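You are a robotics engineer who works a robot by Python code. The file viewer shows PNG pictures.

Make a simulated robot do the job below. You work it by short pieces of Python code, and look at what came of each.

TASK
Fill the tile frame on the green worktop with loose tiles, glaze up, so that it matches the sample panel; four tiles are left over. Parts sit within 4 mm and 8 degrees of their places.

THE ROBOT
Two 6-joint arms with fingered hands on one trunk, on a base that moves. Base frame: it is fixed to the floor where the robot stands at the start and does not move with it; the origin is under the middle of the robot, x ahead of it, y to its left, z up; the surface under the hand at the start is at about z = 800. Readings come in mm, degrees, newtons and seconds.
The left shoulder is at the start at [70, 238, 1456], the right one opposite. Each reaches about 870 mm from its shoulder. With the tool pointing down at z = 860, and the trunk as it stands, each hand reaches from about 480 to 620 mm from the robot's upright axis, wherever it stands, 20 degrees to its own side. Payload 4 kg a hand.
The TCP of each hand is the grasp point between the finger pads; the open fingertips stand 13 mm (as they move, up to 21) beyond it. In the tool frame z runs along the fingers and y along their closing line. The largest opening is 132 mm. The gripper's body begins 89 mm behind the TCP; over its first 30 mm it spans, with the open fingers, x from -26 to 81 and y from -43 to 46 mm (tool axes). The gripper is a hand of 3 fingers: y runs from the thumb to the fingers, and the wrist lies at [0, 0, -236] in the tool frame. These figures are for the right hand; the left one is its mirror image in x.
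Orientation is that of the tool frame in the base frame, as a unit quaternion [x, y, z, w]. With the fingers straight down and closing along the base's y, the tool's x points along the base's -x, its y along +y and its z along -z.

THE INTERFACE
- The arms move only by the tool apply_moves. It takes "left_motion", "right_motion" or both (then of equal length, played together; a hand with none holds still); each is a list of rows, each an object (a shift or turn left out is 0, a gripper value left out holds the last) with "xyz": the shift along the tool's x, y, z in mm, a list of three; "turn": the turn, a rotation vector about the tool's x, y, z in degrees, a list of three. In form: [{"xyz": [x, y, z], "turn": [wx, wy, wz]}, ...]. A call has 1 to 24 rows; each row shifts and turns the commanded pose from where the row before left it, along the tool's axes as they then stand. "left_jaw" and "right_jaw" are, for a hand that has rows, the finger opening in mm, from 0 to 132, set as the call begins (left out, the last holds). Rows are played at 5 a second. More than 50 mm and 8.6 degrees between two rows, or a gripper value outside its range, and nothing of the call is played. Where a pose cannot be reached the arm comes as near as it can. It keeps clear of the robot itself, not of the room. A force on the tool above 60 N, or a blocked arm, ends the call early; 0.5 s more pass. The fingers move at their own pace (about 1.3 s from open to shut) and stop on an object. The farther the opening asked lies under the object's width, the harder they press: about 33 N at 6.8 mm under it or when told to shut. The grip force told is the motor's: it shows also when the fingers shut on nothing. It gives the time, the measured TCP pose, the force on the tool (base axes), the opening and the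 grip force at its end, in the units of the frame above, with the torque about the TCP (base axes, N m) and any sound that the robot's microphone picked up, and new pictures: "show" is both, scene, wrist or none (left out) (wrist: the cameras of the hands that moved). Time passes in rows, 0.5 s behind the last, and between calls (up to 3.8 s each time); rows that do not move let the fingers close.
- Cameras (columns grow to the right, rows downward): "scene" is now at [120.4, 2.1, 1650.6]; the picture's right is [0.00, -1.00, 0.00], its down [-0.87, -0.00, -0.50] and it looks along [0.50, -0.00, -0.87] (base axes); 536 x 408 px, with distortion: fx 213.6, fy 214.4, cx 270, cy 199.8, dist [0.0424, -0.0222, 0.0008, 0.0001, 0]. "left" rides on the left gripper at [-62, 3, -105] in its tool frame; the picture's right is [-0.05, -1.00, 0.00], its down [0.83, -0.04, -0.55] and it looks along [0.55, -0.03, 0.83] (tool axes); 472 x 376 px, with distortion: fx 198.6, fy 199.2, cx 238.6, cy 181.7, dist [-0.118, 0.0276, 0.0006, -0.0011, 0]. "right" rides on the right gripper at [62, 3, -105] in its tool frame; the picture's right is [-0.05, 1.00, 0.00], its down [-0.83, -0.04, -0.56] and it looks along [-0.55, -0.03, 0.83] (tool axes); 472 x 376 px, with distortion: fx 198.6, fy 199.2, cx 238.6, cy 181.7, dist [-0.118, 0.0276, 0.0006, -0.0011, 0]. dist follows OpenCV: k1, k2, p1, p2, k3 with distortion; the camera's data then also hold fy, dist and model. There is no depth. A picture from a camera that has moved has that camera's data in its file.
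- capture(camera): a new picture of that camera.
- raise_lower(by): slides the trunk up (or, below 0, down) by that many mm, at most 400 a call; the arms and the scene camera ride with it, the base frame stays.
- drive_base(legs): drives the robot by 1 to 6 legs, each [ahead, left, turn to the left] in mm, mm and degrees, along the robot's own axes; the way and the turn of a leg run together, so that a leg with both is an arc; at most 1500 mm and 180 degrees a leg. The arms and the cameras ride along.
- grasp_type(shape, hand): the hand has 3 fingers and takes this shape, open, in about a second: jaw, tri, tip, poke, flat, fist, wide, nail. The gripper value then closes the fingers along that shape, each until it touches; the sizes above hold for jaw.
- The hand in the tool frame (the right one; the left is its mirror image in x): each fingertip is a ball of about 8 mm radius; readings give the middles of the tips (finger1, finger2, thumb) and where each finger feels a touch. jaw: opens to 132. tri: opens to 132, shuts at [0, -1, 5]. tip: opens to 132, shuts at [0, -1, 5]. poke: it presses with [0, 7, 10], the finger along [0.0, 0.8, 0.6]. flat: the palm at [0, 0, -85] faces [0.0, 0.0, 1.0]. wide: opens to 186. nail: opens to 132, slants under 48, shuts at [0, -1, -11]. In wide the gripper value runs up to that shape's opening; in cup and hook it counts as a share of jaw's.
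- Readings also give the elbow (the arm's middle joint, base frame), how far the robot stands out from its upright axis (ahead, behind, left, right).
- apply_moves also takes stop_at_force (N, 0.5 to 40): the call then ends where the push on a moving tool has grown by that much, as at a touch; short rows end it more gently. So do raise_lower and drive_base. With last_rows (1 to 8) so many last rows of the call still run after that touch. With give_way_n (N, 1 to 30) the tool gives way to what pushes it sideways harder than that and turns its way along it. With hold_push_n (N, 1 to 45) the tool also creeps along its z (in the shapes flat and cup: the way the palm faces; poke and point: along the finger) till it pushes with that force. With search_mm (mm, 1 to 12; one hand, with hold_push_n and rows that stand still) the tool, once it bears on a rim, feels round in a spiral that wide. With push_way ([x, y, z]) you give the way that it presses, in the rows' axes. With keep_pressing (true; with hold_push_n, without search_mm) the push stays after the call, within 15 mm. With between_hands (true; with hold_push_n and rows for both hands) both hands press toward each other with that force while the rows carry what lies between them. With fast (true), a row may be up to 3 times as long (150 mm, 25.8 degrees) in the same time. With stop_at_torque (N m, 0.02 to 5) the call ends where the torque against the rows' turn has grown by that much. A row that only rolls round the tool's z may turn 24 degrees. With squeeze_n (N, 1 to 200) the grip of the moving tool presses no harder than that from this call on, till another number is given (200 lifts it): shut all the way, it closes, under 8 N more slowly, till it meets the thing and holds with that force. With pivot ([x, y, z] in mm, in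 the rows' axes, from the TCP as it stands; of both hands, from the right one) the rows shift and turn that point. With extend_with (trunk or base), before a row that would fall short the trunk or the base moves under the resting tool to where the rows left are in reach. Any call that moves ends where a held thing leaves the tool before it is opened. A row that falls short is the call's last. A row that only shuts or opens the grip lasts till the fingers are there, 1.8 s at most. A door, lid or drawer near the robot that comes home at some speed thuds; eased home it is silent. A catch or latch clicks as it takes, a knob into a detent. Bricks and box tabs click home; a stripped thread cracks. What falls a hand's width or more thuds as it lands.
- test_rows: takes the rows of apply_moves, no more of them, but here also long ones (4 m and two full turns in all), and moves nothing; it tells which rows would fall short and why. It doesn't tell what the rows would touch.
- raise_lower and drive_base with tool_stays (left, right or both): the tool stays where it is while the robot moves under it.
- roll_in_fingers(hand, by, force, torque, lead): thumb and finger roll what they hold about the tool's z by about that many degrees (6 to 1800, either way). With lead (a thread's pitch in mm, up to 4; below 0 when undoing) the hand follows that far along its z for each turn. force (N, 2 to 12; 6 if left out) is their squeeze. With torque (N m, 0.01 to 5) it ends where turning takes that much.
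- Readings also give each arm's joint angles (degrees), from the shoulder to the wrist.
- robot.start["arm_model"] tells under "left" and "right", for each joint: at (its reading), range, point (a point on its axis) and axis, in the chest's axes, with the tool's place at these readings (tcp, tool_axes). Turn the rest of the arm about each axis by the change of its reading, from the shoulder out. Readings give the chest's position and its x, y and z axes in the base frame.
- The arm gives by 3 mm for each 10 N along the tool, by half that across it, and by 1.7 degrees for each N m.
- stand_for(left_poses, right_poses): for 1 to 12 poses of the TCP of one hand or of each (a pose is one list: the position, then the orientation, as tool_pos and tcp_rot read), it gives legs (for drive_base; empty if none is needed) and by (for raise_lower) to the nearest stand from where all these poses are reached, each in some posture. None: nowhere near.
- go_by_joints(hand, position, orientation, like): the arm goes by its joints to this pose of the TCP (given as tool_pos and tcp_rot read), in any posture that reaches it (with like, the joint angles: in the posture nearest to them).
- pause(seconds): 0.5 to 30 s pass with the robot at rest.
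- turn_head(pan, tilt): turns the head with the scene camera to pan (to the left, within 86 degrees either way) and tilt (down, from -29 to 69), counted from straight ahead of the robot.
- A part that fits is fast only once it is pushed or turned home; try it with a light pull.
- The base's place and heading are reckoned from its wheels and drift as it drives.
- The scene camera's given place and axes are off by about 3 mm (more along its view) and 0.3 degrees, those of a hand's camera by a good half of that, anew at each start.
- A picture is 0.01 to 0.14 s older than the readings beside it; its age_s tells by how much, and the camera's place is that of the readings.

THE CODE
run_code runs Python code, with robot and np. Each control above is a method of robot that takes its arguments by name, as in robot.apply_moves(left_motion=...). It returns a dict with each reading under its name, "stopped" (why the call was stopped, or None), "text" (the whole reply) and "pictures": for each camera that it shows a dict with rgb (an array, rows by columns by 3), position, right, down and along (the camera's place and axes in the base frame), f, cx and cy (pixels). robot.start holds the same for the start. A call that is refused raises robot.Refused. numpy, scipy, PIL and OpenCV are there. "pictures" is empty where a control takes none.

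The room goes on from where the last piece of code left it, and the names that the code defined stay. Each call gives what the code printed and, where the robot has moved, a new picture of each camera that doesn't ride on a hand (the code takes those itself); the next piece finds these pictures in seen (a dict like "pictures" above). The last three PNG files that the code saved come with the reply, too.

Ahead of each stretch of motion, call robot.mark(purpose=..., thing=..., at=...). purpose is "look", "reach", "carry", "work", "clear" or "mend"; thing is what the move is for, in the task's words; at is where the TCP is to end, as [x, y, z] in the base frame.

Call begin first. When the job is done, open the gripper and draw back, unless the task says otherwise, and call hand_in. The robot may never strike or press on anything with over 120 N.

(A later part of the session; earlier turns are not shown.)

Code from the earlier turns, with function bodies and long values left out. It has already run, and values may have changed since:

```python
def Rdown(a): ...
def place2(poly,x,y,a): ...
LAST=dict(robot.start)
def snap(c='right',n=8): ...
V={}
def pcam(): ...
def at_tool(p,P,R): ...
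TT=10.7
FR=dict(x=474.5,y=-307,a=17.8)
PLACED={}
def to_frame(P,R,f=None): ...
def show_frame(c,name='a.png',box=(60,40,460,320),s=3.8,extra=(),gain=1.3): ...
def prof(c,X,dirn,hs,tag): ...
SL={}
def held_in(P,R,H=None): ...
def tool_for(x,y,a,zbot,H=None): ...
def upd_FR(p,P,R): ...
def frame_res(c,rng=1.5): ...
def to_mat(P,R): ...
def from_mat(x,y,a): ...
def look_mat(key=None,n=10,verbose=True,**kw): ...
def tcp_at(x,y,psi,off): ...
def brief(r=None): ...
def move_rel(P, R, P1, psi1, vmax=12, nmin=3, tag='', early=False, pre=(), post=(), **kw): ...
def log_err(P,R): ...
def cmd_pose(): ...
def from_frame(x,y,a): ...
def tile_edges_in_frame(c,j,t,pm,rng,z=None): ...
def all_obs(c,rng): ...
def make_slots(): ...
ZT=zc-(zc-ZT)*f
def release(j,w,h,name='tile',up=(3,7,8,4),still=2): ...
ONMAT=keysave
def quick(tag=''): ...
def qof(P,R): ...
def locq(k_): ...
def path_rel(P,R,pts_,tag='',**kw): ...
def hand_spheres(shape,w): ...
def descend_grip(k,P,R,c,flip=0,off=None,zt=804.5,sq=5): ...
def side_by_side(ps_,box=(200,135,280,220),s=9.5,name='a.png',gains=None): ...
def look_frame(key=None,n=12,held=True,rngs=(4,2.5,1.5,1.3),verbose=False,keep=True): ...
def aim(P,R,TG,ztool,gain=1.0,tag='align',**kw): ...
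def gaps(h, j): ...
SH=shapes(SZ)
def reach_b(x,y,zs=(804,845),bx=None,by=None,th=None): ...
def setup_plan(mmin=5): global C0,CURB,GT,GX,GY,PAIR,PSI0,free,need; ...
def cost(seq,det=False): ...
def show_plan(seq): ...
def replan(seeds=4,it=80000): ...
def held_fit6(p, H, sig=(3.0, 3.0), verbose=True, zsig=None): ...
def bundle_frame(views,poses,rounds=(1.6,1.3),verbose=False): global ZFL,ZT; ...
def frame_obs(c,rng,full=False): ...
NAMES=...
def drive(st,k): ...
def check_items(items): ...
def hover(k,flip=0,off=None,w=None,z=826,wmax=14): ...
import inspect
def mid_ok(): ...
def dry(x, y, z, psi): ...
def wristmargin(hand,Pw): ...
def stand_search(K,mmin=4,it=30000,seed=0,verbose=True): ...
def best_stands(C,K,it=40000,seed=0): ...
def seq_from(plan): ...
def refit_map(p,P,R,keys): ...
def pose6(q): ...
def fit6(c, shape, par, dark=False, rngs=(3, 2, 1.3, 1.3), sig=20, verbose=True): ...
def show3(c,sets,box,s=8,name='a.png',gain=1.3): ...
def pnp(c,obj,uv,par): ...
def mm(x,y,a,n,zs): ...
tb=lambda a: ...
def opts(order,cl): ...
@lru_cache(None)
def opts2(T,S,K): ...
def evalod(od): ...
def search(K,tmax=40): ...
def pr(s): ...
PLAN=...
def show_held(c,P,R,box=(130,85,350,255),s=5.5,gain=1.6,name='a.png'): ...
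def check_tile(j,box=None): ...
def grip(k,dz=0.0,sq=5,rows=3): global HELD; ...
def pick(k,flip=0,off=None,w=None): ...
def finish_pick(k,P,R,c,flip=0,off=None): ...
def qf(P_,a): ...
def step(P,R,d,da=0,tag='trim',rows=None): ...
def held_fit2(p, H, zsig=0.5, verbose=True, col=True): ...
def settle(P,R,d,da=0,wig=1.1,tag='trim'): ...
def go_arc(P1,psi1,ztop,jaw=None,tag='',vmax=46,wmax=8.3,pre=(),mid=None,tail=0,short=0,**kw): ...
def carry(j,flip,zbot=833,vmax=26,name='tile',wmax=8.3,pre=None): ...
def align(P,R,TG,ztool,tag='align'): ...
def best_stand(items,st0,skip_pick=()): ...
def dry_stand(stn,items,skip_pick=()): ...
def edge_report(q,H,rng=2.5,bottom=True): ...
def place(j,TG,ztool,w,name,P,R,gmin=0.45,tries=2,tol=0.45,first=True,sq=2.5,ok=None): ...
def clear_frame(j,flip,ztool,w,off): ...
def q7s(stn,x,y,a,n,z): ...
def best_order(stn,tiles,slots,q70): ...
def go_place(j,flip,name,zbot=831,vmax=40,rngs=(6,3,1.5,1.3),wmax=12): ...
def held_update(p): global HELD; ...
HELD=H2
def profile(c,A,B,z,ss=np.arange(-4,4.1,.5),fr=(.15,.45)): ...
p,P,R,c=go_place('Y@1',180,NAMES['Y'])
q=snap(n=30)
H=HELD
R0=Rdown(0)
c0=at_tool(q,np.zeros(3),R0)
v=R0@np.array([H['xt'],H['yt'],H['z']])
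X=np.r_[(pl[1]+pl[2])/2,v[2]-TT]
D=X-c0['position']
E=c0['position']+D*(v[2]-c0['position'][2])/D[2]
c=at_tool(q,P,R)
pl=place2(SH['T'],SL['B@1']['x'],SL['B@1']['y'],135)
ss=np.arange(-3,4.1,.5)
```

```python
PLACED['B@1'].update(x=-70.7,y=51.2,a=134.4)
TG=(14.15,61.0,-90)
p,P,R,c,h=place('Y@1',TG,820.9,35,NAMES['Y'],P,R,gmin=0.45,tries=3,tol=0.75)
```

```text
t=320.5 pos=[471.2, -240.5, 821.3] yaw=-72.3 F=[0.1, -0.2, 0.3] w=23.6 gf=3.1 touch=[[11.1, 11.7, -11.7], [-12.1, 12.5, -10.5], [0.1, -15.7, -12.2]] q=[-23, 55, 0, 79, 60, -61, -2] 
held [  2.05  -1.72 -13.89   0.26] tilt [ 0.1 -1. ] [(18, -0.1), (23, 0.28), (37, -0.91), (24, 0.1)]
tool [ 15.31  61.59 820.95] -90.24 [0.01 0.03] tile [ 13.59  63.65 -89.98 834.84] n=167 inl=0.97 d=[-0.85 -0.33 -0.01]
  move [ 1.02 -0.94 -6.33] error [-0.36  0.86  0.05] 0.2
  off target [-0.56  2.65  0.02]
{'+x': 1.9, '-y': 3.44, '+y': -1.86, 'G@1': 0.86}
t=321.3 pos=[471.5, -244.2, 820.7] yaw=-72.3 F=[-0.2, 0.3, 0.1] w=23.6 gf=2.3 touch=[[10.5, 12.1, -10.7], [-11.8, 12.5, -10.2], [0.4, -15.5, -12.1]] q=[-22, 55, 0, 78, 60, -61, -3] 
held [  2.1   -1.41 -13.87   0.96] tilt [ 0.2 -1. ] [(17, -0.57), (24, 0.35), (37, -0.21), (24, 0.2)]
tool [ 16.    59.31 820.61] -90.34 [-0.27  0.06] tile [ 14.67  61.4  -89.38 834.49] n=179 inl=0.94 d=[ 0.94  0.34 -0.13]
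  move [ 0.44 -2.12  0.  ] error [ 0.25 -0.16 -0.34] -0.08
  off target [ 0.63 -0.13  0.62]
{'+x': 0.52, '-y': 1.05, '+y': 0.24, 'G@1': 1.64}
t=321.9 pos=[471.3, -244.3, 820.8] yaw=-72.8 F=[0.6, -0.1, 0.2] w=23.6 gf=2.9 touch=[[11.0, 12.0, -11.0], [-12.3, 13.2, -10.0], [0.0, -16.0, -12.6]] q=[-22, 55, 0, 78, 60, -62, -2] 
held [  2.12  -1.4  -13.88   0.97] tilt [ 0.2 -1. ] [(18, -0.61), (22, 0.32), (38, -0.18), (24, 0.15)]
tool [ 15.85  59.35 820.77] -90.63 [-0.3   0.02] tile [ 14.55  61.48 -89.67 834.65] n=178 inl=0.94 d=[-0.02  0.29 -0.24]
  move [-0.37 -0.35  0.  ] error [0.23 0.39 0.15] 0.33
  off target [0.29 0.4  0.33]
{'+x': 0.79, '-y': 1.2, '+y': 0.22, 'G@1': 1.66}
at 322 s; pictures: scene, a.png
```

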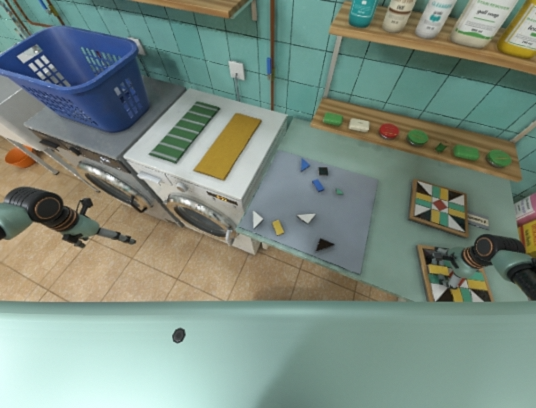

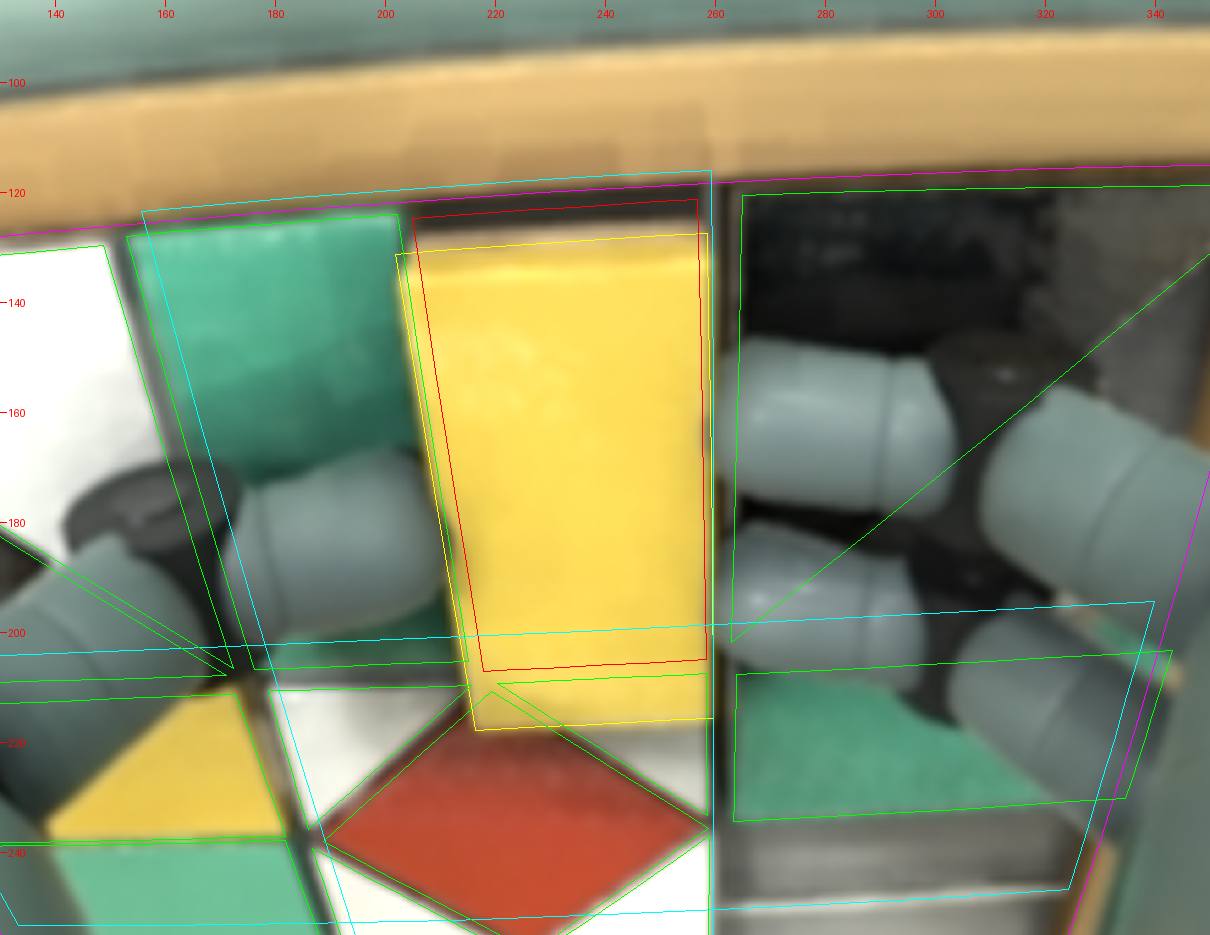

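```python
def bottom_check(q,H):
    R0=Rdown(0); c0=at_tool(q,np.zeros(3),R0); v=R0@np.array([H['xt'],H['yt'],H['z']]); poly=SH[H['s']]; pl=place2(poly,v[0],v[1],H['a']); i=1 if H['s']=='R' else 0
    A,B=pl[i],pl[i+1]; ss=np.arange(-1.5,1.6,.1); out=[]
    for fr in ((.15,.45),(.55,.85)) if H['s']=='R' else ((.35,.6),(.6,.85)):
        pr_=(profile(c0,A,B,v[2]-TT,ss=ss,fr=fr)[0]/255.)**2.2; g=-np.convolve(np.gradient(pr_),np.ones(5)/5,'same'); w_=np.clip(g-.6*g.max(),0,None); out.append(round(float((w_*ss).sum()/w_.sum()),2))
    print('  lower edge outward by',out); return out
HF_SRC=inspect.getsource(held_fit2).replace("col=True):","col=True,rngs=(3,2,1.3,1.3)):").replace("in (3,2,1.3,1.3):","in rngs:"); exec(HF_SRC)
q=snap(n=30); H=dict(HELD,x=.1,xt=.1,y=-1.6,yt=-1.6,z=-13.0,a=0.3,tx=0,ty=0,z0=-13.2)
bottom_check(q,H); edge_report(q,H,rng=1.5)
for col in (True,False): H2=held_fit2(q,H,col=col,rngs=(1.5,1.3)); bottom_check(q,H2)
for k in ('Y@3h','G@0h','G@2h'): bottom_check(V[k],V[k]['held'])
```

```text
lower edge outward by [-0.46, -0.36]
   top 0 [-1, -1, -1, -1, -2, -1]
   top 1 [-2, -4, -4, -4, -3, -2, -2, -3, -2]
   top 2 [1, 1, 0, -1, -1, -2, -2, -2, -2, -3, -3, -2, -3]
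   top 3 [-8, -8, -7, -7, -6, -5, -6, -5, -5]
held [ -0.15  -1.62 -12.44   0.41] tilt [0.2 0.7] [(16, -0.07), (24, -0.08), (38, -0.12), (24, -0.02)]
  lower edge outward by [-0.33, -0.22]
held [ -0.12  -1.62 -12.61   0.41] tilt [0.2 0.6] [(16, -0.08), (24, -0.06), (38, -0.12), (24, -0.02)]
  lower edge outward by [-0.32, -0.18]
  lower edge outward by [-0.43, -0.64]
  lower edge outward by [0.09, 0.15]
  lower edge outward by [-0.06, 0.06]
at 322 s; pictures: none, as the robot has not moved
```

```python
HELD=dict(H2,z0=-12.7)
def held_update(p):
    global HELD
    old=HELD; rg=(1.8,1.3,1.3)
    A_=held_fit2(p,HELD,rngs=rg); B_=held_fit2(p,HELD,col=False,rngs=rg,verbose=False)
    if abs(A_['x']-B_['x'])>.35 or abs(A_['y']-B_['y'])>.35: print('FITS DIFFER',np.round([B_[k] for k in 'xyza'],2))
    HELD=dict(A_,**{k:(A_[k]+B_[k])/2 for k in ('x','y','z','a','xt','yt','tx','ty')}); HELD['jump']=max(abs(HELD['x']-old['x']),abs(A_['x']-B_['x']))
PLACE_SRC=inspect.getsource(place).replace("if min(g.values())>=gmin and","if HELD.get('jump',0)>.6: print('JUMP'); break\n        if min(g.values())>=gmin and"); exec(PLACE_SRC)
p,P,R,c=look_frame(keep=False)
TG=(14.2,61.15,-90)
p,P,R,c,h=place('Y@1',TG,820.8,35,NAMES['Y'],P,R,gmin=0.45,tries=2,tol=0.75,first=False)
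```

```text
held [ -0.26  -1.61 -12.27   0.42] tilt [0.2 0.6] [(16, -0.01), (24, -0.03), (38, -0.05), (24, -0.0)]
tool [ 15.85  59.32 820.75] -90.65 [-0.29  0.02] tile [ 14.3   59.09 -90.23 833.11] n=178 inl=0.94 d=[-0.   -0.02 -0.26]
t=322.7 pos=[473.1, -240.6, 820.4] yaw=-72.9 F=[0.6, -0.5, 0.0] w=23.6 gf=2.6 touch=[[11.1, 12.1, -11.1], [-12.6, 12.8, -9.7], [0.0, -15.9, -12.3]] q=[-23, 55, 0, 79, 60, -61, -2] 
held [ -0.26  -1.61 -12.25   0.48] tilt [0.1 0.6] [(16, -0.01), (24, -0.01), (38, -0.01), (24, 0.0)]
tool [ 15.71  60.6  820.5 ] -90.93 [-0.11  0.06] tile [ 14.12  60.37 -90.46 832.84] n=175 inl=0.93 d=[-1.38 -1.13 -0.18]
  move [-0.02  1.65  0.  ] error [-0.13 -0.37 -0.25] -0.51
  off target [-0.1  -0.37 -0.46]
{'+x': 1.16, '-y': 0.06, '+y': 1.3, 'G@1': 1.25}
t=323.4 pos=[471.3, -240.9, 821.3] yaw=-72.3 F=[-0.1, 0.1, -0.6] w=23.6 gf=2.5 touch=[[10.6, 12.3, -11.4], [-11.9, 13.2, -10.0], [-0.5, -15.5, -11.7]] q=[-22, 55, 0, 79, 59, -62, -2] 
held [ -0.24  -1.59 -12.29   0.43] tilt [0.1 0.6] [(16, -0.0), (24, -0.02), (38, -0.0), (24, -0.05)]
tool [ 16.19  61.71 820.8 ] -90.42 [-0.24 -0.02] tile [ 14.64  61.49 -89.99 833.18] n=170 inl=0.94 d=[1.03 0.49 0.32]
  move [0.09 0.62 0.  ] error [0.4  0.48 0.3 ] 0.06
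  off target [0.46 0.5  0.01]
{'+x': 0.85, '-y': 1.29, '+y': 0.29, 'G@1': 1.92}
at 323 s; pictures: scene, a.png
```

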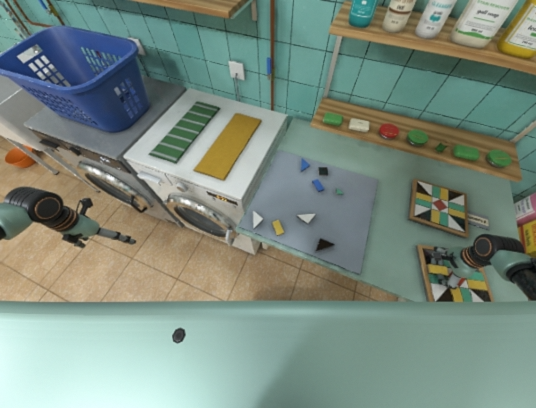

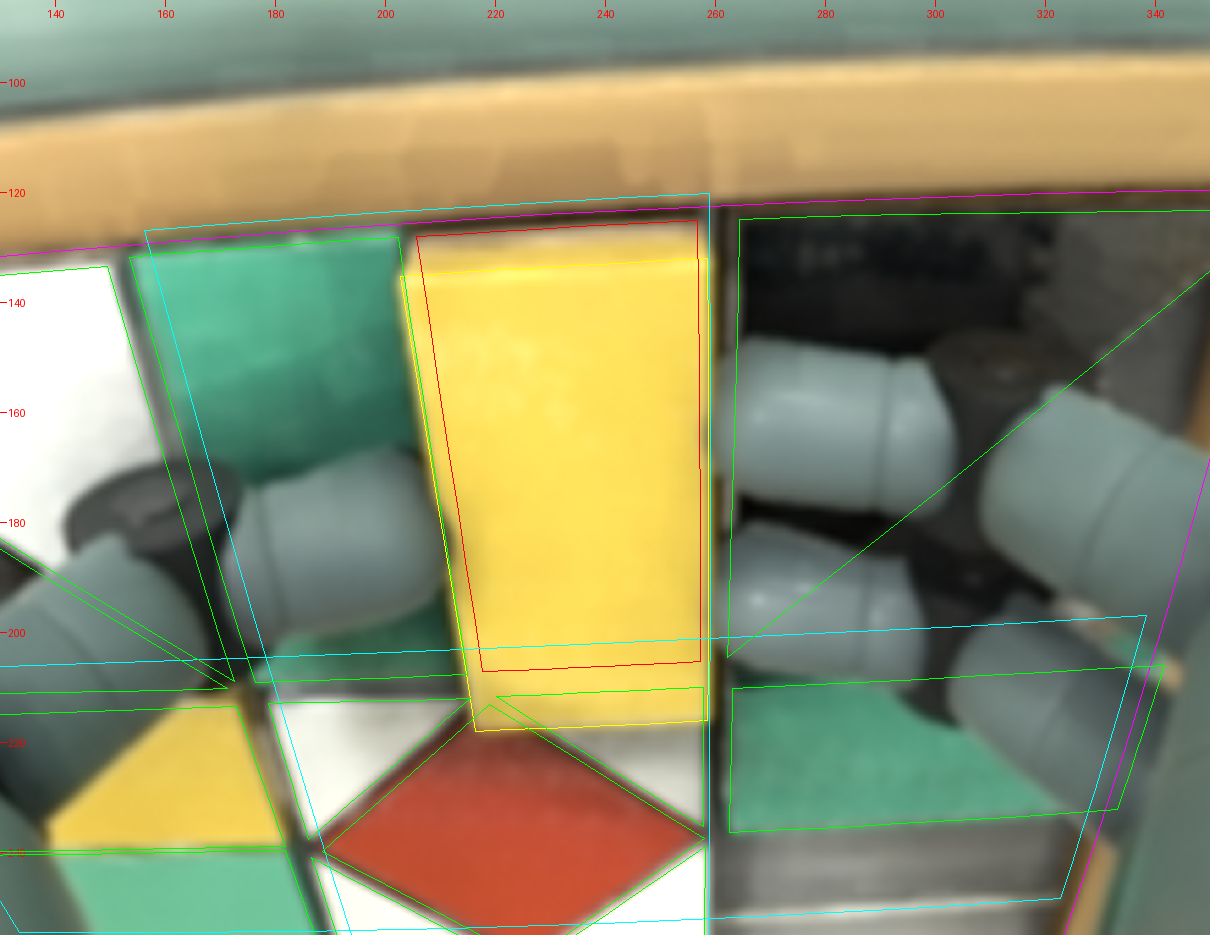

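```python
p,P,R,c,h=align(P,R,(14.3,60.95,-90),P[2],tag='trim'); g=gaps(h,'Y@1'); print(g)
if min(g.values())>=0.42: p,P,R,c=release('Y@1',35,h,name=NAMES['Y'])
```

```text
t=324.0 pos=[471.4, -241.7, 821.7] yaw=-72.2 F=[-0.1, -0.1, 0.2] w=23.6 gf=2.3 touch=[[11.3, 11.4, -11.4], [-12.1, 12.9, -9.6], [0.3, -16.1, -11.7]] q=[-23, 55, 0, 79, 60, -61, -2] 
held [ -0.24  -1.61 -12.29   0.43] tilt [0.1 0.6] [(16, -0.02), (24, -0.05), (38, 0.0), (24, -0.01)]
tool [ 15.57  60.55 820.97] -90.14 [0.   0.07] tile [ 13.96  60.31 -89.71 833.33] n=176 inl=0.94 d=[-0.04  0.3  -0.23]
  move [-0.29 -0.54  0.  ] error [-0.33 -0.62  0.17] 0.28
  off target [-0.34 -0.64  0.29]
{'+x': 1.4, '-y': 0.04, '+y': 1.41, 'G@1': 1.09}
at 324 s; pictures: scene
```

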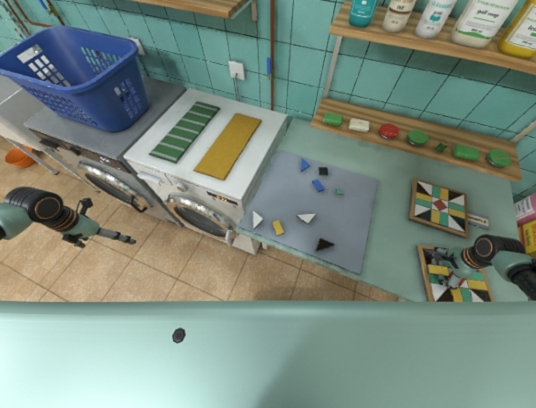

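```python
brief(); print(len(PLACED),sorted(PLACED),sorted(ONMAT))
p,P,R,c=look_frame(keep=False,n=24); h=held_in(P,R); print(gaps(h,'Y@1')); bottom_check(p,HELD)
show_held(c,P,R,box=(160,100,310,240),s=6,gain=1.2)
```

```text
t=324.0 pos=[471.4, -241.7, 821.7] yaw=-72.2 F=[-0.1, -0.1, 0.2] w=23.6 gf=2.3 touch=[[11.3, 11.4, -11.4], [-12.1, 12.9, -9.6], [0.3, -16.1, -11.7]] q=[-23, 55, 0, 79, 60, -61, -2] 
16 ['B@0', 'B@1', 'B@2', 'G@0', 'G@1', 'G@2', 'G@3', 'R@0', 'W@1', 'W@2', 'Y@2', 'Y@3', 's@0', 's@1', 's@2', 's@3'] ['B4', 'W2', 'W4', 'Y3', 'xB', 'xQ', 'xb', 'xg']
held [ -0.23  -1.61 -12.27   0.43] tilt [0.1 0.6] [(16, 0.01), (24, -0.0), (38, -0.01), (24, -0.01)]
tool [ 15.57  60.55 820.97] -90.15 [0.   0.06] tile [ 13.95  60.31 -89.71 833.33] n=177 inl=0.92 d=[-0.   -0.   -0.23]
{'+x': 1.41, '-y': 0.04, '+y': 1.41, 'G@1': 1.09}
  lower edge outward by [-0.28, -0.16]
at 324 s; pictures: a.png
```

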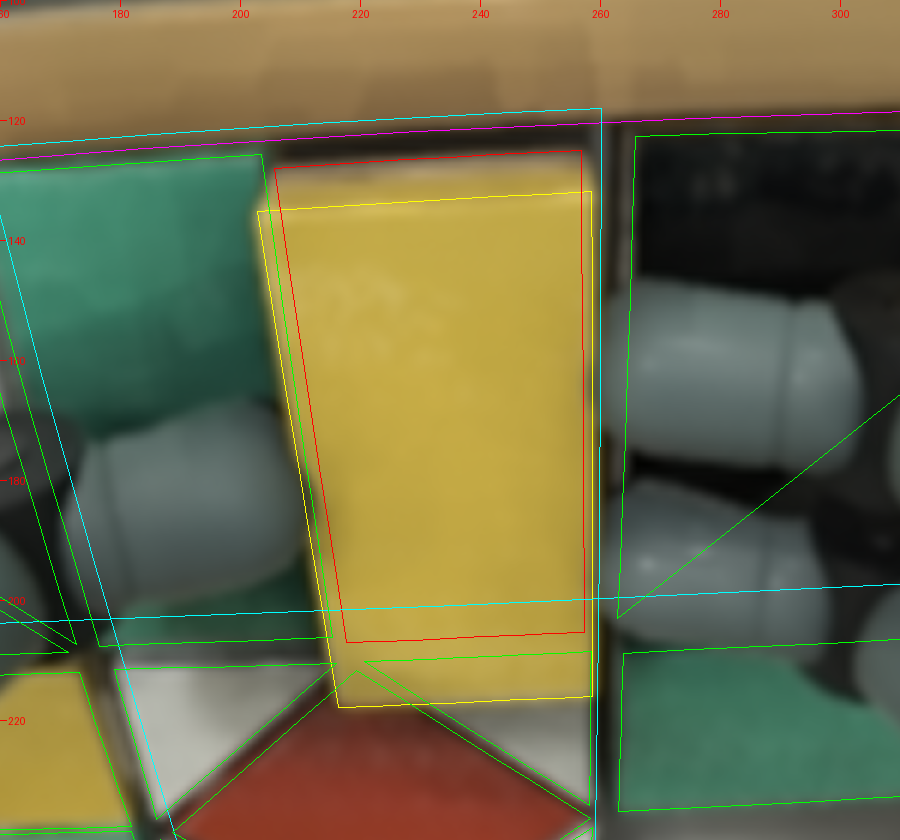

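```python
p,P,R,c=release('Y@1',35,(h[0],h[1]+.35,h[2]),name=NAMES['Y'])
```

```text
t=326.5 pos=[470.8, -240.9, 842.9] yaw=-72.3 F=[0.4, -0.2, 0.0] w=34.2 gf=0.1 touch=None q=[-27, 60, 0, 83, 64, -60, 1] 
tool [ 16.74  60.59 842.9 ] -90.39 [0.02 0.08] tile  n=206 inl=0.95 d=[ 0.82 -0.57 -0.22]
tile [ 13.51  61.43 -89.67 822.73] [(53, -0.18), (24, -0.19), (53, -0.3), (24, -0.11)] mad 0.19
[ 13.49  60.82 821.21 -89.81  -1.07   0.55] [(53, 0.01), (24, -0.01), (53, 0.0), (24, -0.0)]
top [[27.6, 32.1, 821.6], [27.4, 89.6, 820.5], [-0.6, 89.5, 820.8], [-0.4, 32.0, 821.9]]
bot [[27.5, 31.9, 810.9], [27.3, 89.4, 809.8], [-0.7, 89.3, 810.1], [-0.5, 31.8, 811.2]]
off slot [-1.14  0.44  0.33] shift in tool [ 0.77 -0.44  0.04] {'+x': 1.82, '-y': 1.15, '+y': 0.27, 'G@1': 0.63}
at 326 s; pictures: scene, a.png
```

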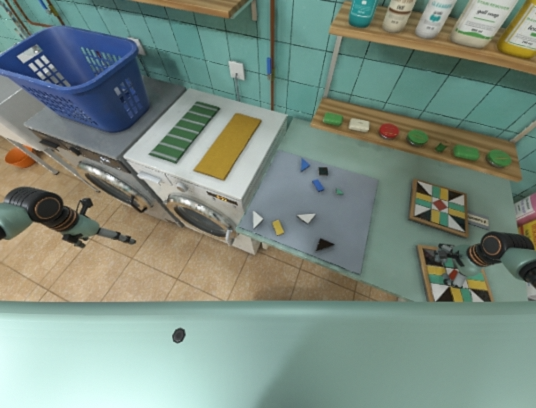

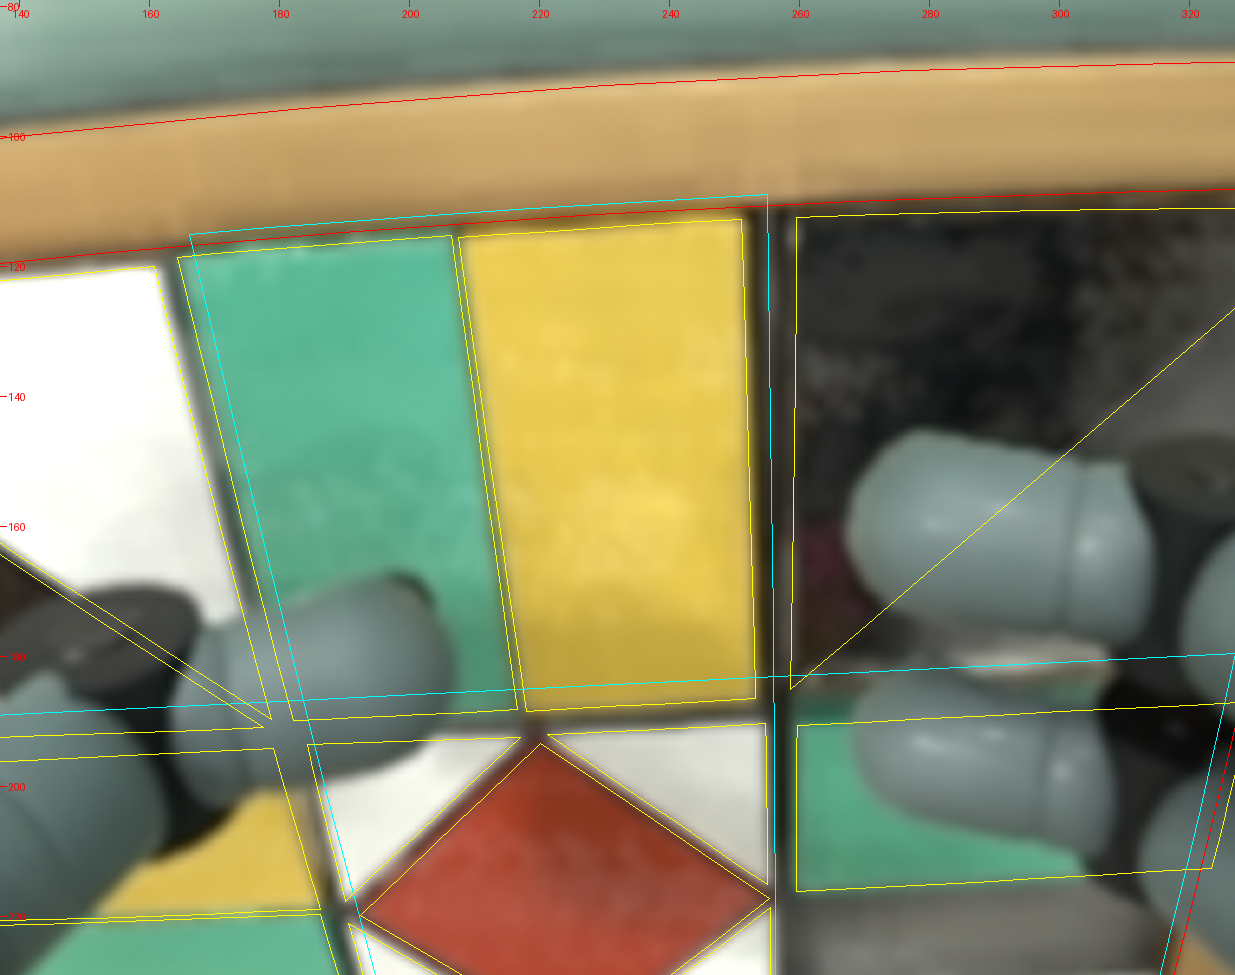

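```python
print(PLAN[4]); r=drive(PLAN[4][0],'B4'); assert not r['stopped'],r['stopped']
check_items([(k,j,f1,f2,0,0) for k,j,f1,f2 in PLAN[4][1]])
p,P,R,c=pick('B4',0)
```

```text
((-95.0, 50.0, 53.0), [('B4', 'B@3', 0, 0), ('Y3', 'Y@0', 0, 0), ('W2', 'W@0', 0, 0), ('W4', 'W@3', 0, 0)])
t=328.4 pos=[539.0, -68.6, 843.4] yaw=-45.6 F=[0.0, -0.7, -0.4] w=34.2 gf=0.1 touch=None q=[-27, 60, 0, 83, 64, -60, 1] 
[-92.3, 50.9, 52.6]
B4 B@3 [(1, np.float64(29.9)), (5, np.float64(25.3)), (3, np.float64(33.4)), (0, np.float64(24.4))]
Y3 Y@0 [(1, np.float64(10.2)), (1, np.float64(9.9)), (0, np.float64(24.7)), (0, np.float64(11.5))]
W2 W@0 [(6, np.float64(9.9)), (6, np.float64(11.0)), (0, np.float64(21.6)), (0, np.float64(7.7))]
W4 W@3 [(1, np.float64(5.0)), (1, np.float64(4.4)), (3, np.float64(30.0)), (0, np.float64(21.8))]
clearance (40.8, 'W2')
rows 8 turn 2 bow 0 margins [ 41.  31.  99.  43. 102.  26. 160.] 9.2
t=330.5 pos=[387.2, 138.2, 827.6] yaw=-43.8 F=[-0.9, 0.6, 0.0] w=37.3 gf=0.1 touch=None q=[-10, 18, 0, 100, 17, -89, 9] 
loc {'n': 142, 'mad': 0.1003134936341136, 'inl': 0.9154929577464789, 'd': array([ 0.12,  1.87,  0.19, -0.08, -0.  , -0.  ])}
tool [388.04 143.32 827.97] -43.82 [-0.05 -0.22]
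tile [387.   140.13 -43.75 818.88] [None, (50, -0.0), (49, 0.0)] mad 0.1
t=331.7 pos=[388.7, 137.7, 806.6] yaw=-43.3 F=[0.3, 0.7, 0.8] w=37.9 gf=0.0 touch=[[12.9, 23.5, -3.9], None, None] q=[-10, 16, 0, 95, 16, -85, 7] 
tool [389.38 142.64 805.51] -43.33 [-0.03 -0.31]
  move [  1.03  -1.02 -22.75] error [0.31 0.34 0.3 ] 0.42
tile in tool [  0.1   -3.51 -13.36]
t=332.8 pos=[388.7, 137.7, 805.5] yaw=-43.3 F=[0.5, 0.2, 2.2] w=29.4 gf=5.0 touch=[[10.8, 18.1, -5.4], [-8.5, 16.9, -6.7], [0.5, -17.4, -12.6]] q=[-9, 16, 0, 95, 16, -85, 7] 
tool [390.1  142.69 804.22] -43.41 [ 0.08 -0.28]
by mat [  0.92  -2.99 -14.66]
held [  0.21  -3.09 -13.85  -0.26] tilt [-0.7 -0.1] [(34, 0.09), (51, 0.1), (36, 0.01)]
at 333 s; pictures: scene, b.png, a.png
```

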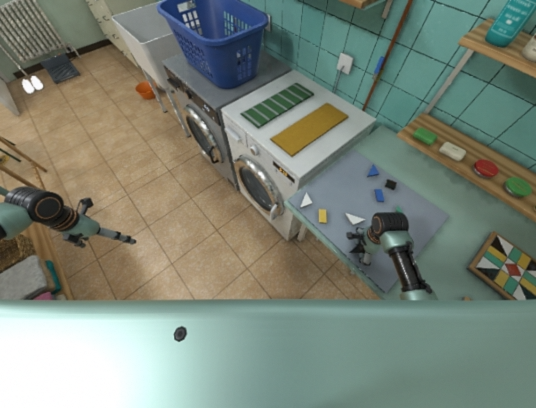

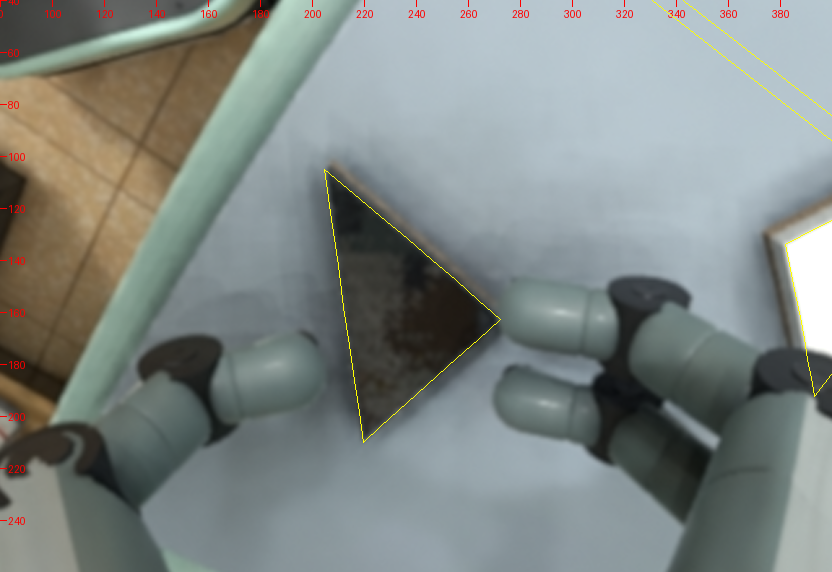

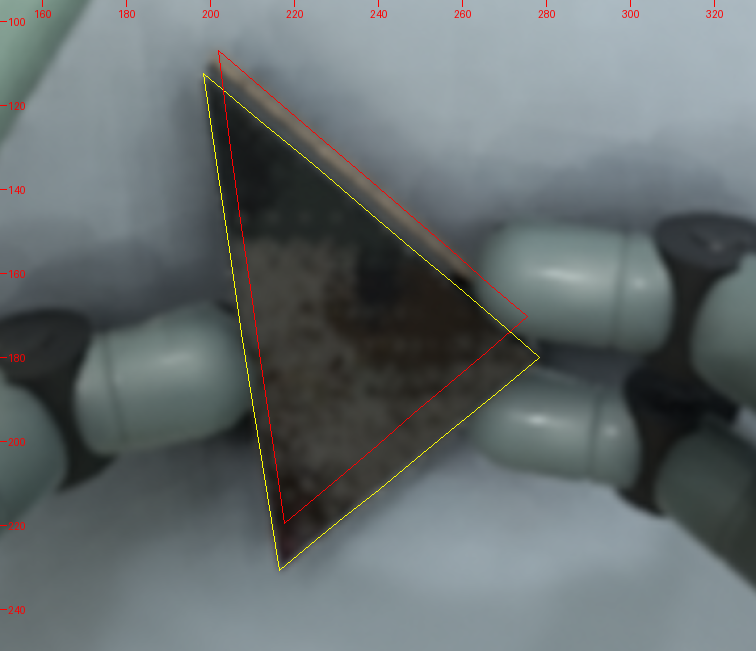

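```python
print(LAST['left_contact_force'],LAST['left_tool_pos'],clear_frame('B@3',0,817,39,(0,-3.3)))
p,P,R,c=go_place('B@3',0,NAMES['B'],zbot=830,rngs=(12,9,6,3,1.5,1.3)); print(FR)
s=SL['B@3']; TG=(s['x']-.65,s['y']-.65,-45); print(gaps(TG,'B@3'))
show_held(c,P,R,box=(90,20,390,260),s=3.8,gain=1.3)
```

```text
[0.5, 0.9, 1.2] [-290.7, 635.3, 953.6] {'rim': 0.7}
rows 19 turn 17 bow 0 margins [ 12.  31.  99.  40.  59.  27. 102.] 12.9
t=337.6 pos=[558.9, -327.8, 826.7] yaw=-28.1 F=[0.4, 0.8, 0.4] w=28.3 gf=4.7 touch=[[7.2, 16.6, -10.6], [-7.4, 15.4, -10.0], [0.0, -16.7, -12.4]] q=[-37, 63, 0, 43, 105, -48, -71] 
held [  0.21  -3.13 -13.66  -0.36] tilt [-1.  -0.1] [(33, 0.1), (52, 0.1), (36, -0.0)]
tool [ 73.62 -47.83 827.78] -46.13 [0.2  0.08] tile [ 71.16 -49.88 -46.51 841.44] n=164 inl=0.93 d=[0.42 1.01 0.9 ]
{'-x': 2.66, '+x': 0.11, '-y': 2.62, '+y': -1.34}
{'x': np.float64(474.0067726979722), 'y': np.float64(-305.1862856918419), 'a': np.float64(18.024915935742627)}
{'-x': 1.34, '+x': 1.4, '-y': 1.34, '+y': 1.4}
at 338 s; pictures: scene, a.png
```

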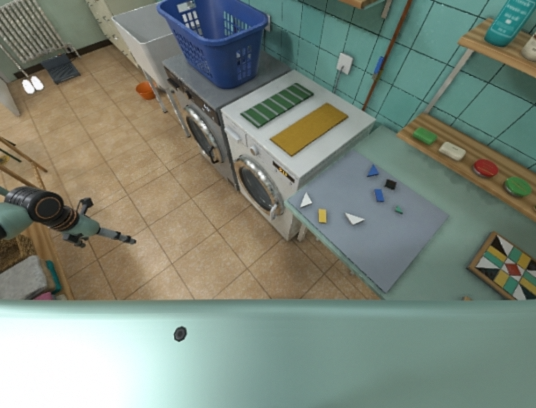

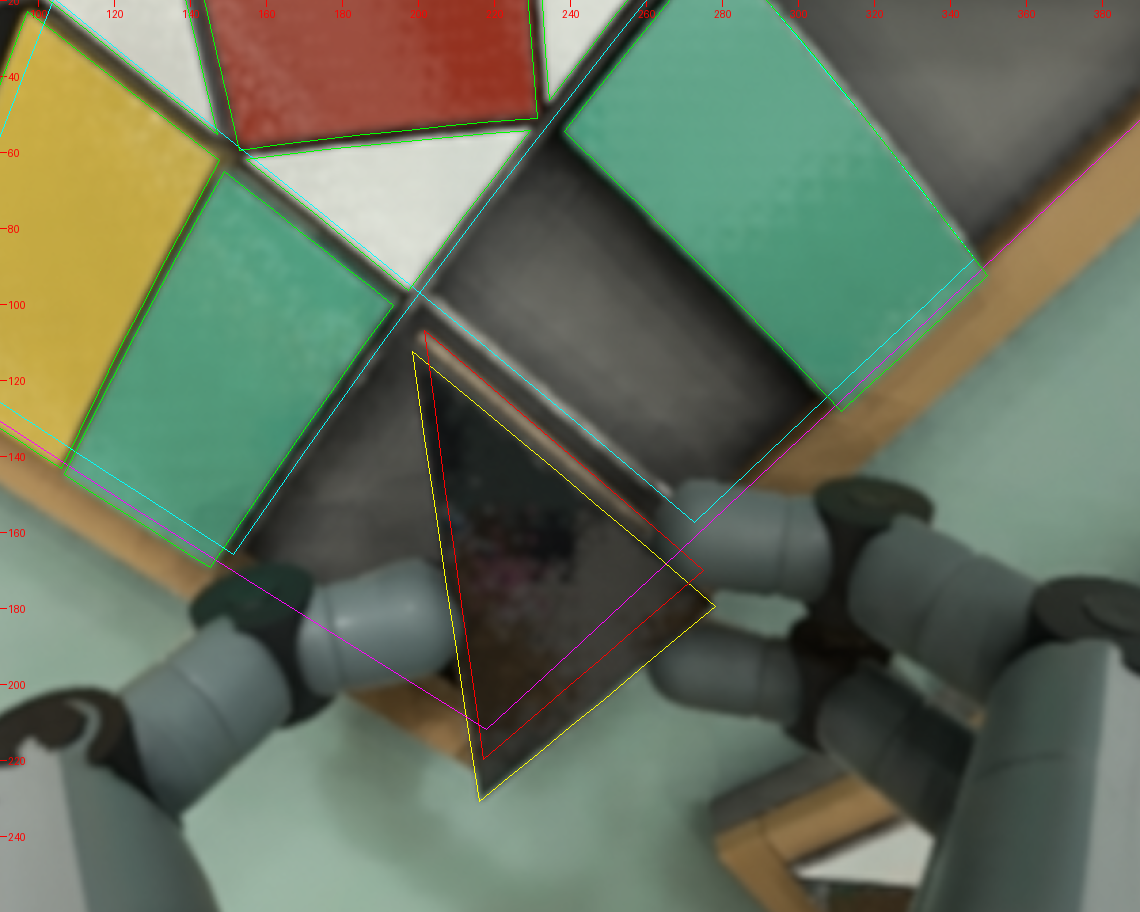

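```python
p,P,R,c,h=place('B@3',TG,817.2,39,NAMES['B'],P,R,gmin=0.7,tries=3,tol=0.65,ok=lambda g:min(g['+x'],g['+y'])>=0.95)
```

```text
t=338.8 pos=[558.6, -328.9, 817.0] yaw=-26.6 F=[-0.3, -0.4, 0.3] w=27.6 gf=2.8 touch=[[7.2, 17.3, -8.6], [-7.4, 15.8, -7.8], [0.5, -17.1, -11.5]] q=[-32, 61, 0, 39, 102, -49, -75] 
held [  0.24  -3.47 -13.14  -0.54] tilt [-0.3  0.5] [(35, 0.02), (36, -0.21), (32, -0.1)]
tool [ 72.62 -48.84 816.98] -44.65 [0.01 0.18] tile [ 69.98 -51.19 -45.21 830.17] n=152 inl=0.90 d=[-0.33  0.23  0.3 ]
  move [ -0.9   -1.71 -10.58] error [-0.09  0.7  -0.22] -0.03
  off target [-0.38  0.44 -0.21]
{'-x': 1.03, '+x': 1.71, '-y': 1.71, '+y': 0.83}
t=339.5 pos=[559.1, -328.9, 816.6] yaw=-26.2 F=[-0.1, -0.2, -1.3] w=27.6 gf=2.4 touch=[[7.0, 17.0, -8.1], [-6.8, 15.6, -8.3], [0.0, -17.1, -12.8]] q=[-31, 60, 0, 38, 101, -50, -76] 
held [  0.25  -3.39 -13.11  -0.51] tilt [-0.1  0.5] [(33, -0.0), (34, -0.15), (32, -0.1)]
tool [ 73.33 -49.11 816.07] -44.35 [-0.05  0.11] tile [ 70.78 -51.4  -44.89 829.25] n=160 inl=0.84 d=[ 0.64 -0.1  -0.23]
  move [ 0.29 -0.38  0.  ] error [ 0.42  0.11 -0.91] 0.09
  off target [0.5  0.14 0.11]
{'-x': 1.73, '+x': 0.91, '-y': 1.61, '+y': 1.13}
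t=340.4 pos=[558.4, -331.1, 817.8] yaw=-26.2 F=[-0.4, -1.0, -0.9] w=27.6 gf=2.9 touch=[[6.8, 16.9, -8.4], [-7.2, 16.8, -7.7], [-0.1, -17.8, -11.9]] q=[-32, 61, 0, 38, 101, -50, -75] 
held [  0.28  -3.39 -13.19  -0.68] tilt [-0.2  0.4] [(22, -0.16), (38, -0.15), (32, -0.12)]
tool [ 72.56 -50.19 818.14] -44.27 [-0.11  0.04] tile [ 70.01 -52.41 -45.   831.4 ] n=153 inl=0.90 d=[-0.05 -0.25  0.18]
  move [-0.32 -0.22  1.13] error [-0.46 -0.86  0.94] 0.19
  off target [-0.44 -0.83  0.  ]
{'-x': 0.99, '+x': 1.75, '-y': 0.56, '+y': 2.18}
at 340 s; pictures: scene, a.png
```

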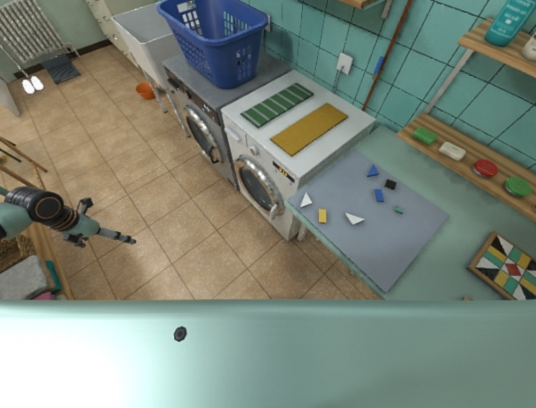

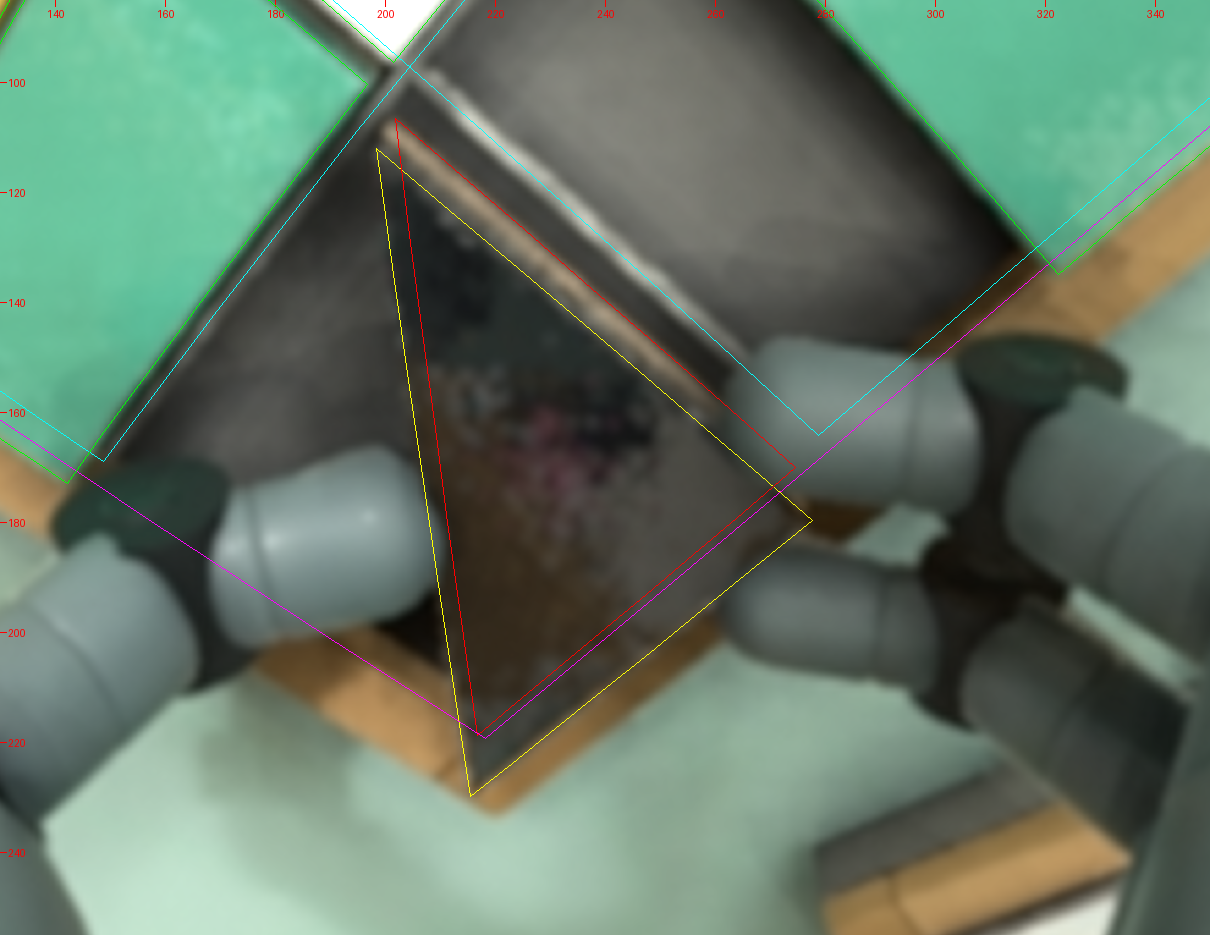

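```python
p,P,R,c,h=align(P,R,(h[0]+.12,h[1]+.35,-45),P[2]-.7,tag='trim'); g=gaps(h,'B@3'); print(g)
if min(g['+x'],g['+y'])>=0.85 and min(g.values())>0.6: p,P,R,c=release('B@3',39,h,name=NAMES['B'])
```

```text
t=341.0 pos=[558.5, -330.3, 816.9] yaw=-26.0 F=[0.7, 0.3, -2.0] w=27.6 gf=2.7 touch=[[6.7, 16.8, -8.3], [-7.0, 15.7, -8.3], [-0.2, -17.3, -12.4]] q=[-31, 61, 0, 38, 101, -50, -76] 
held [  0.34  -3.31 -13.26  -0.82] tilt [0.1 0.3] [(17, -0.0), (36, -0.19), (33, -0.1)]
tool [ 72.17 -49.95 817.13] -44.01 [-0.28 -0.  ] tile [ 69.68 -52.1  -44.87 830.47] n=150 inl=0.90 d=[-0.32  0.19  0.02]
  move [ 0.15  0.34 -0.7 ] error [-0.53 -0.1  -0.31] 0.26
  off target [-0.45 -0.04  0.13]
{'-x': 0.62, '+x': 2.0, '-y': 0.92, '+y': 1.83}
t=343.4 pos=[558.3, -329.5, 839.6] yaw=-26.0 F=[0.2, 0.5, -0.8] w=38.2 gf=0.0 touch=None q=[-42, 66, 0, 46, 109, -46, -72] 
tool [ 72.35 -49.1  838.87] -44.08 [-0.29 -0.04] tile  n=151 inl=0.91 d=[-0.24 -0.14 -0.51]
tile [ 70.61 -51.32 -44.3  822.73] [(50, 0.0), (8, 0.0), (45, 0.0)] mad 0.1
[ 70.64 -51.31 822.74 -44.34  -0.05   0.22] [(50, -0.0), (8, 0.01), (45, 0.0)]
top [[89.2, -32.3, 822.7], [32.9, -33.0, 822.9], [89.9, -88.7, 822.7]]
bot [[89.2, -32.3, 812.0], [32.8, -33.0, 812.2], [89.8, -88.7, 812.0]]
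off slot [-0.4  -0.34  0.7 ] shift in tool [-0.13  1.21  0.57] {'-x': 1.37, '+x': 0.69, '-y': 1.89, '+y': 0.86}
at 343 s; pictures: scene, a.png
```

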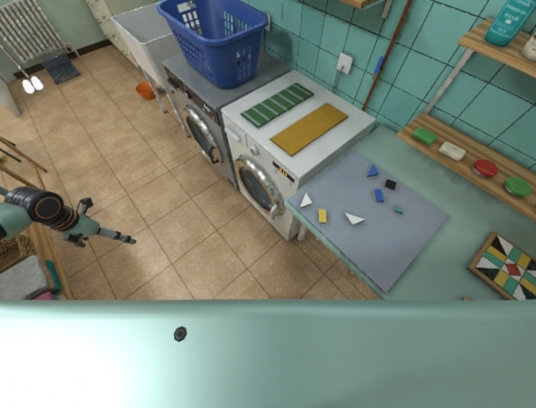

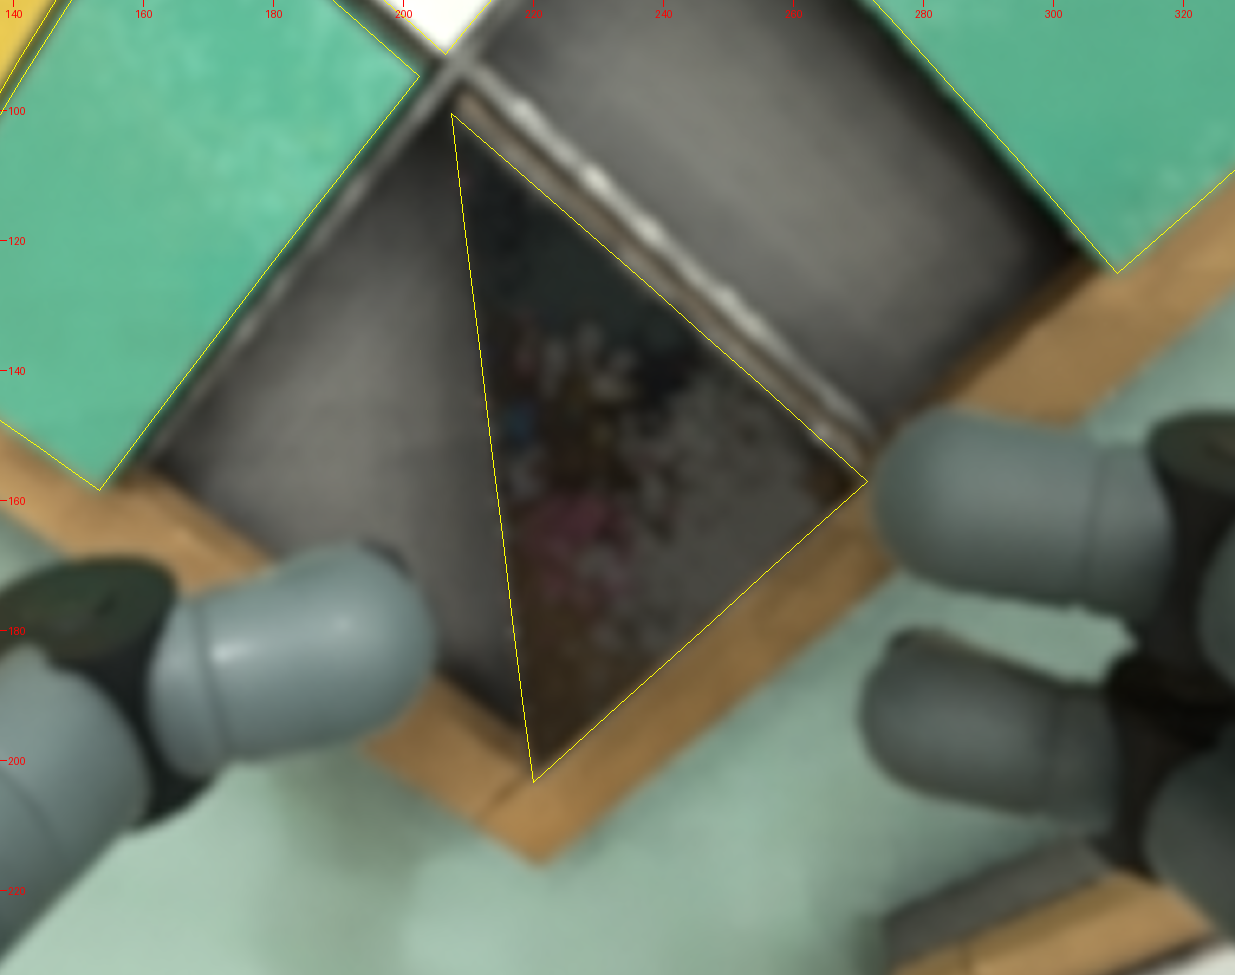

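```python
import inspect
p,P,R,c=pick('Y3',0)
print(HELD)
```

```text
clearance (24.5, 'W4')
rows 17 turn 74 bow 15 margins [11. 10. 99. 44. 54. 23. 89.] 12.6
t=347.9 pos=[372.2, 321.3, 826.8] yaw=47.3 F=[-0.7, 0.8, -0.4] w=35.8 gf=0.1 touch=None q=[15, -4, 0, 73, -4, -88, -84] 
loc {'n': 234, 'mad': 0.09971385956799875, 'inl': 0.9401709401709402, 'd': array([-0.35, -0.66,  0.46,  0.04,  0.03,  0.03])}
tool [374.15 324.38 826.54] 47.16 [ 0.08 -0.22]
tile [374.82 323.71  47.05 818.88] [(53, -0.1), (24, 0.09), (53, -0.0), (24, 0.2)] mad 0.1
t=349.2 pos=[371.9, 319.0, 806.0] yaw=47.3 F=[-0.7, -0.4, -0.4] w=36.1 gf=0.1 touch=None q=[15, -4, 0, 69, -4, -84, -83] 
tool [373.83 322.97 805.67] 47.15 [ 0.04 -0.33]
  move [  0.3   -0.34 -21.45] error [-0.62 -1.08  0.57] 0.1
tile in tool [ -1.15  -0.29 -13.22]
t=350.3 pos=[372.9, 319.9, 804.8] yaw=47.3 F=[0.2, -0.4, 0.8] w=26.7 gf=5.0 touch=[[11.3, 16.2, -6.8], [-12.2, 14.3, -9.4], [-0.4, -14.6, -13.7]] q=[16, -4, 0, 68, -4, -84, -83] 
tool [372.84 323.49 804.41] 47.7 [ 0.17 -0.2 ]
by mat [ -0.74  -0.99 -14.47]
held [ -0.94  -1.01 -14.14  -0.05] tilt [-0.  -0.4] [(19, -0.09), (24, 0.04), (38, -0.09), (24, 0.01)]
{'k': 'Y3', 's': 'R', 'x': np.float64(-0.9353203565931537), 'y': np.float64(-1.0128144127368532), 'z': np.float64(-14.144573756113704), 'a': np.float64(-0.04618307831250487), 'z0': np.float64(-13.972286878056853), 'xt': np.float64(-0.898780661908126), 'yt': np.float64(-1.0114971712476697), 'tx': np.float64(-0.014107096348162058), 'ty': np.float64(-0.3913245958974535)}
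at 350 s; pictures: scene, b.png, a.png
```

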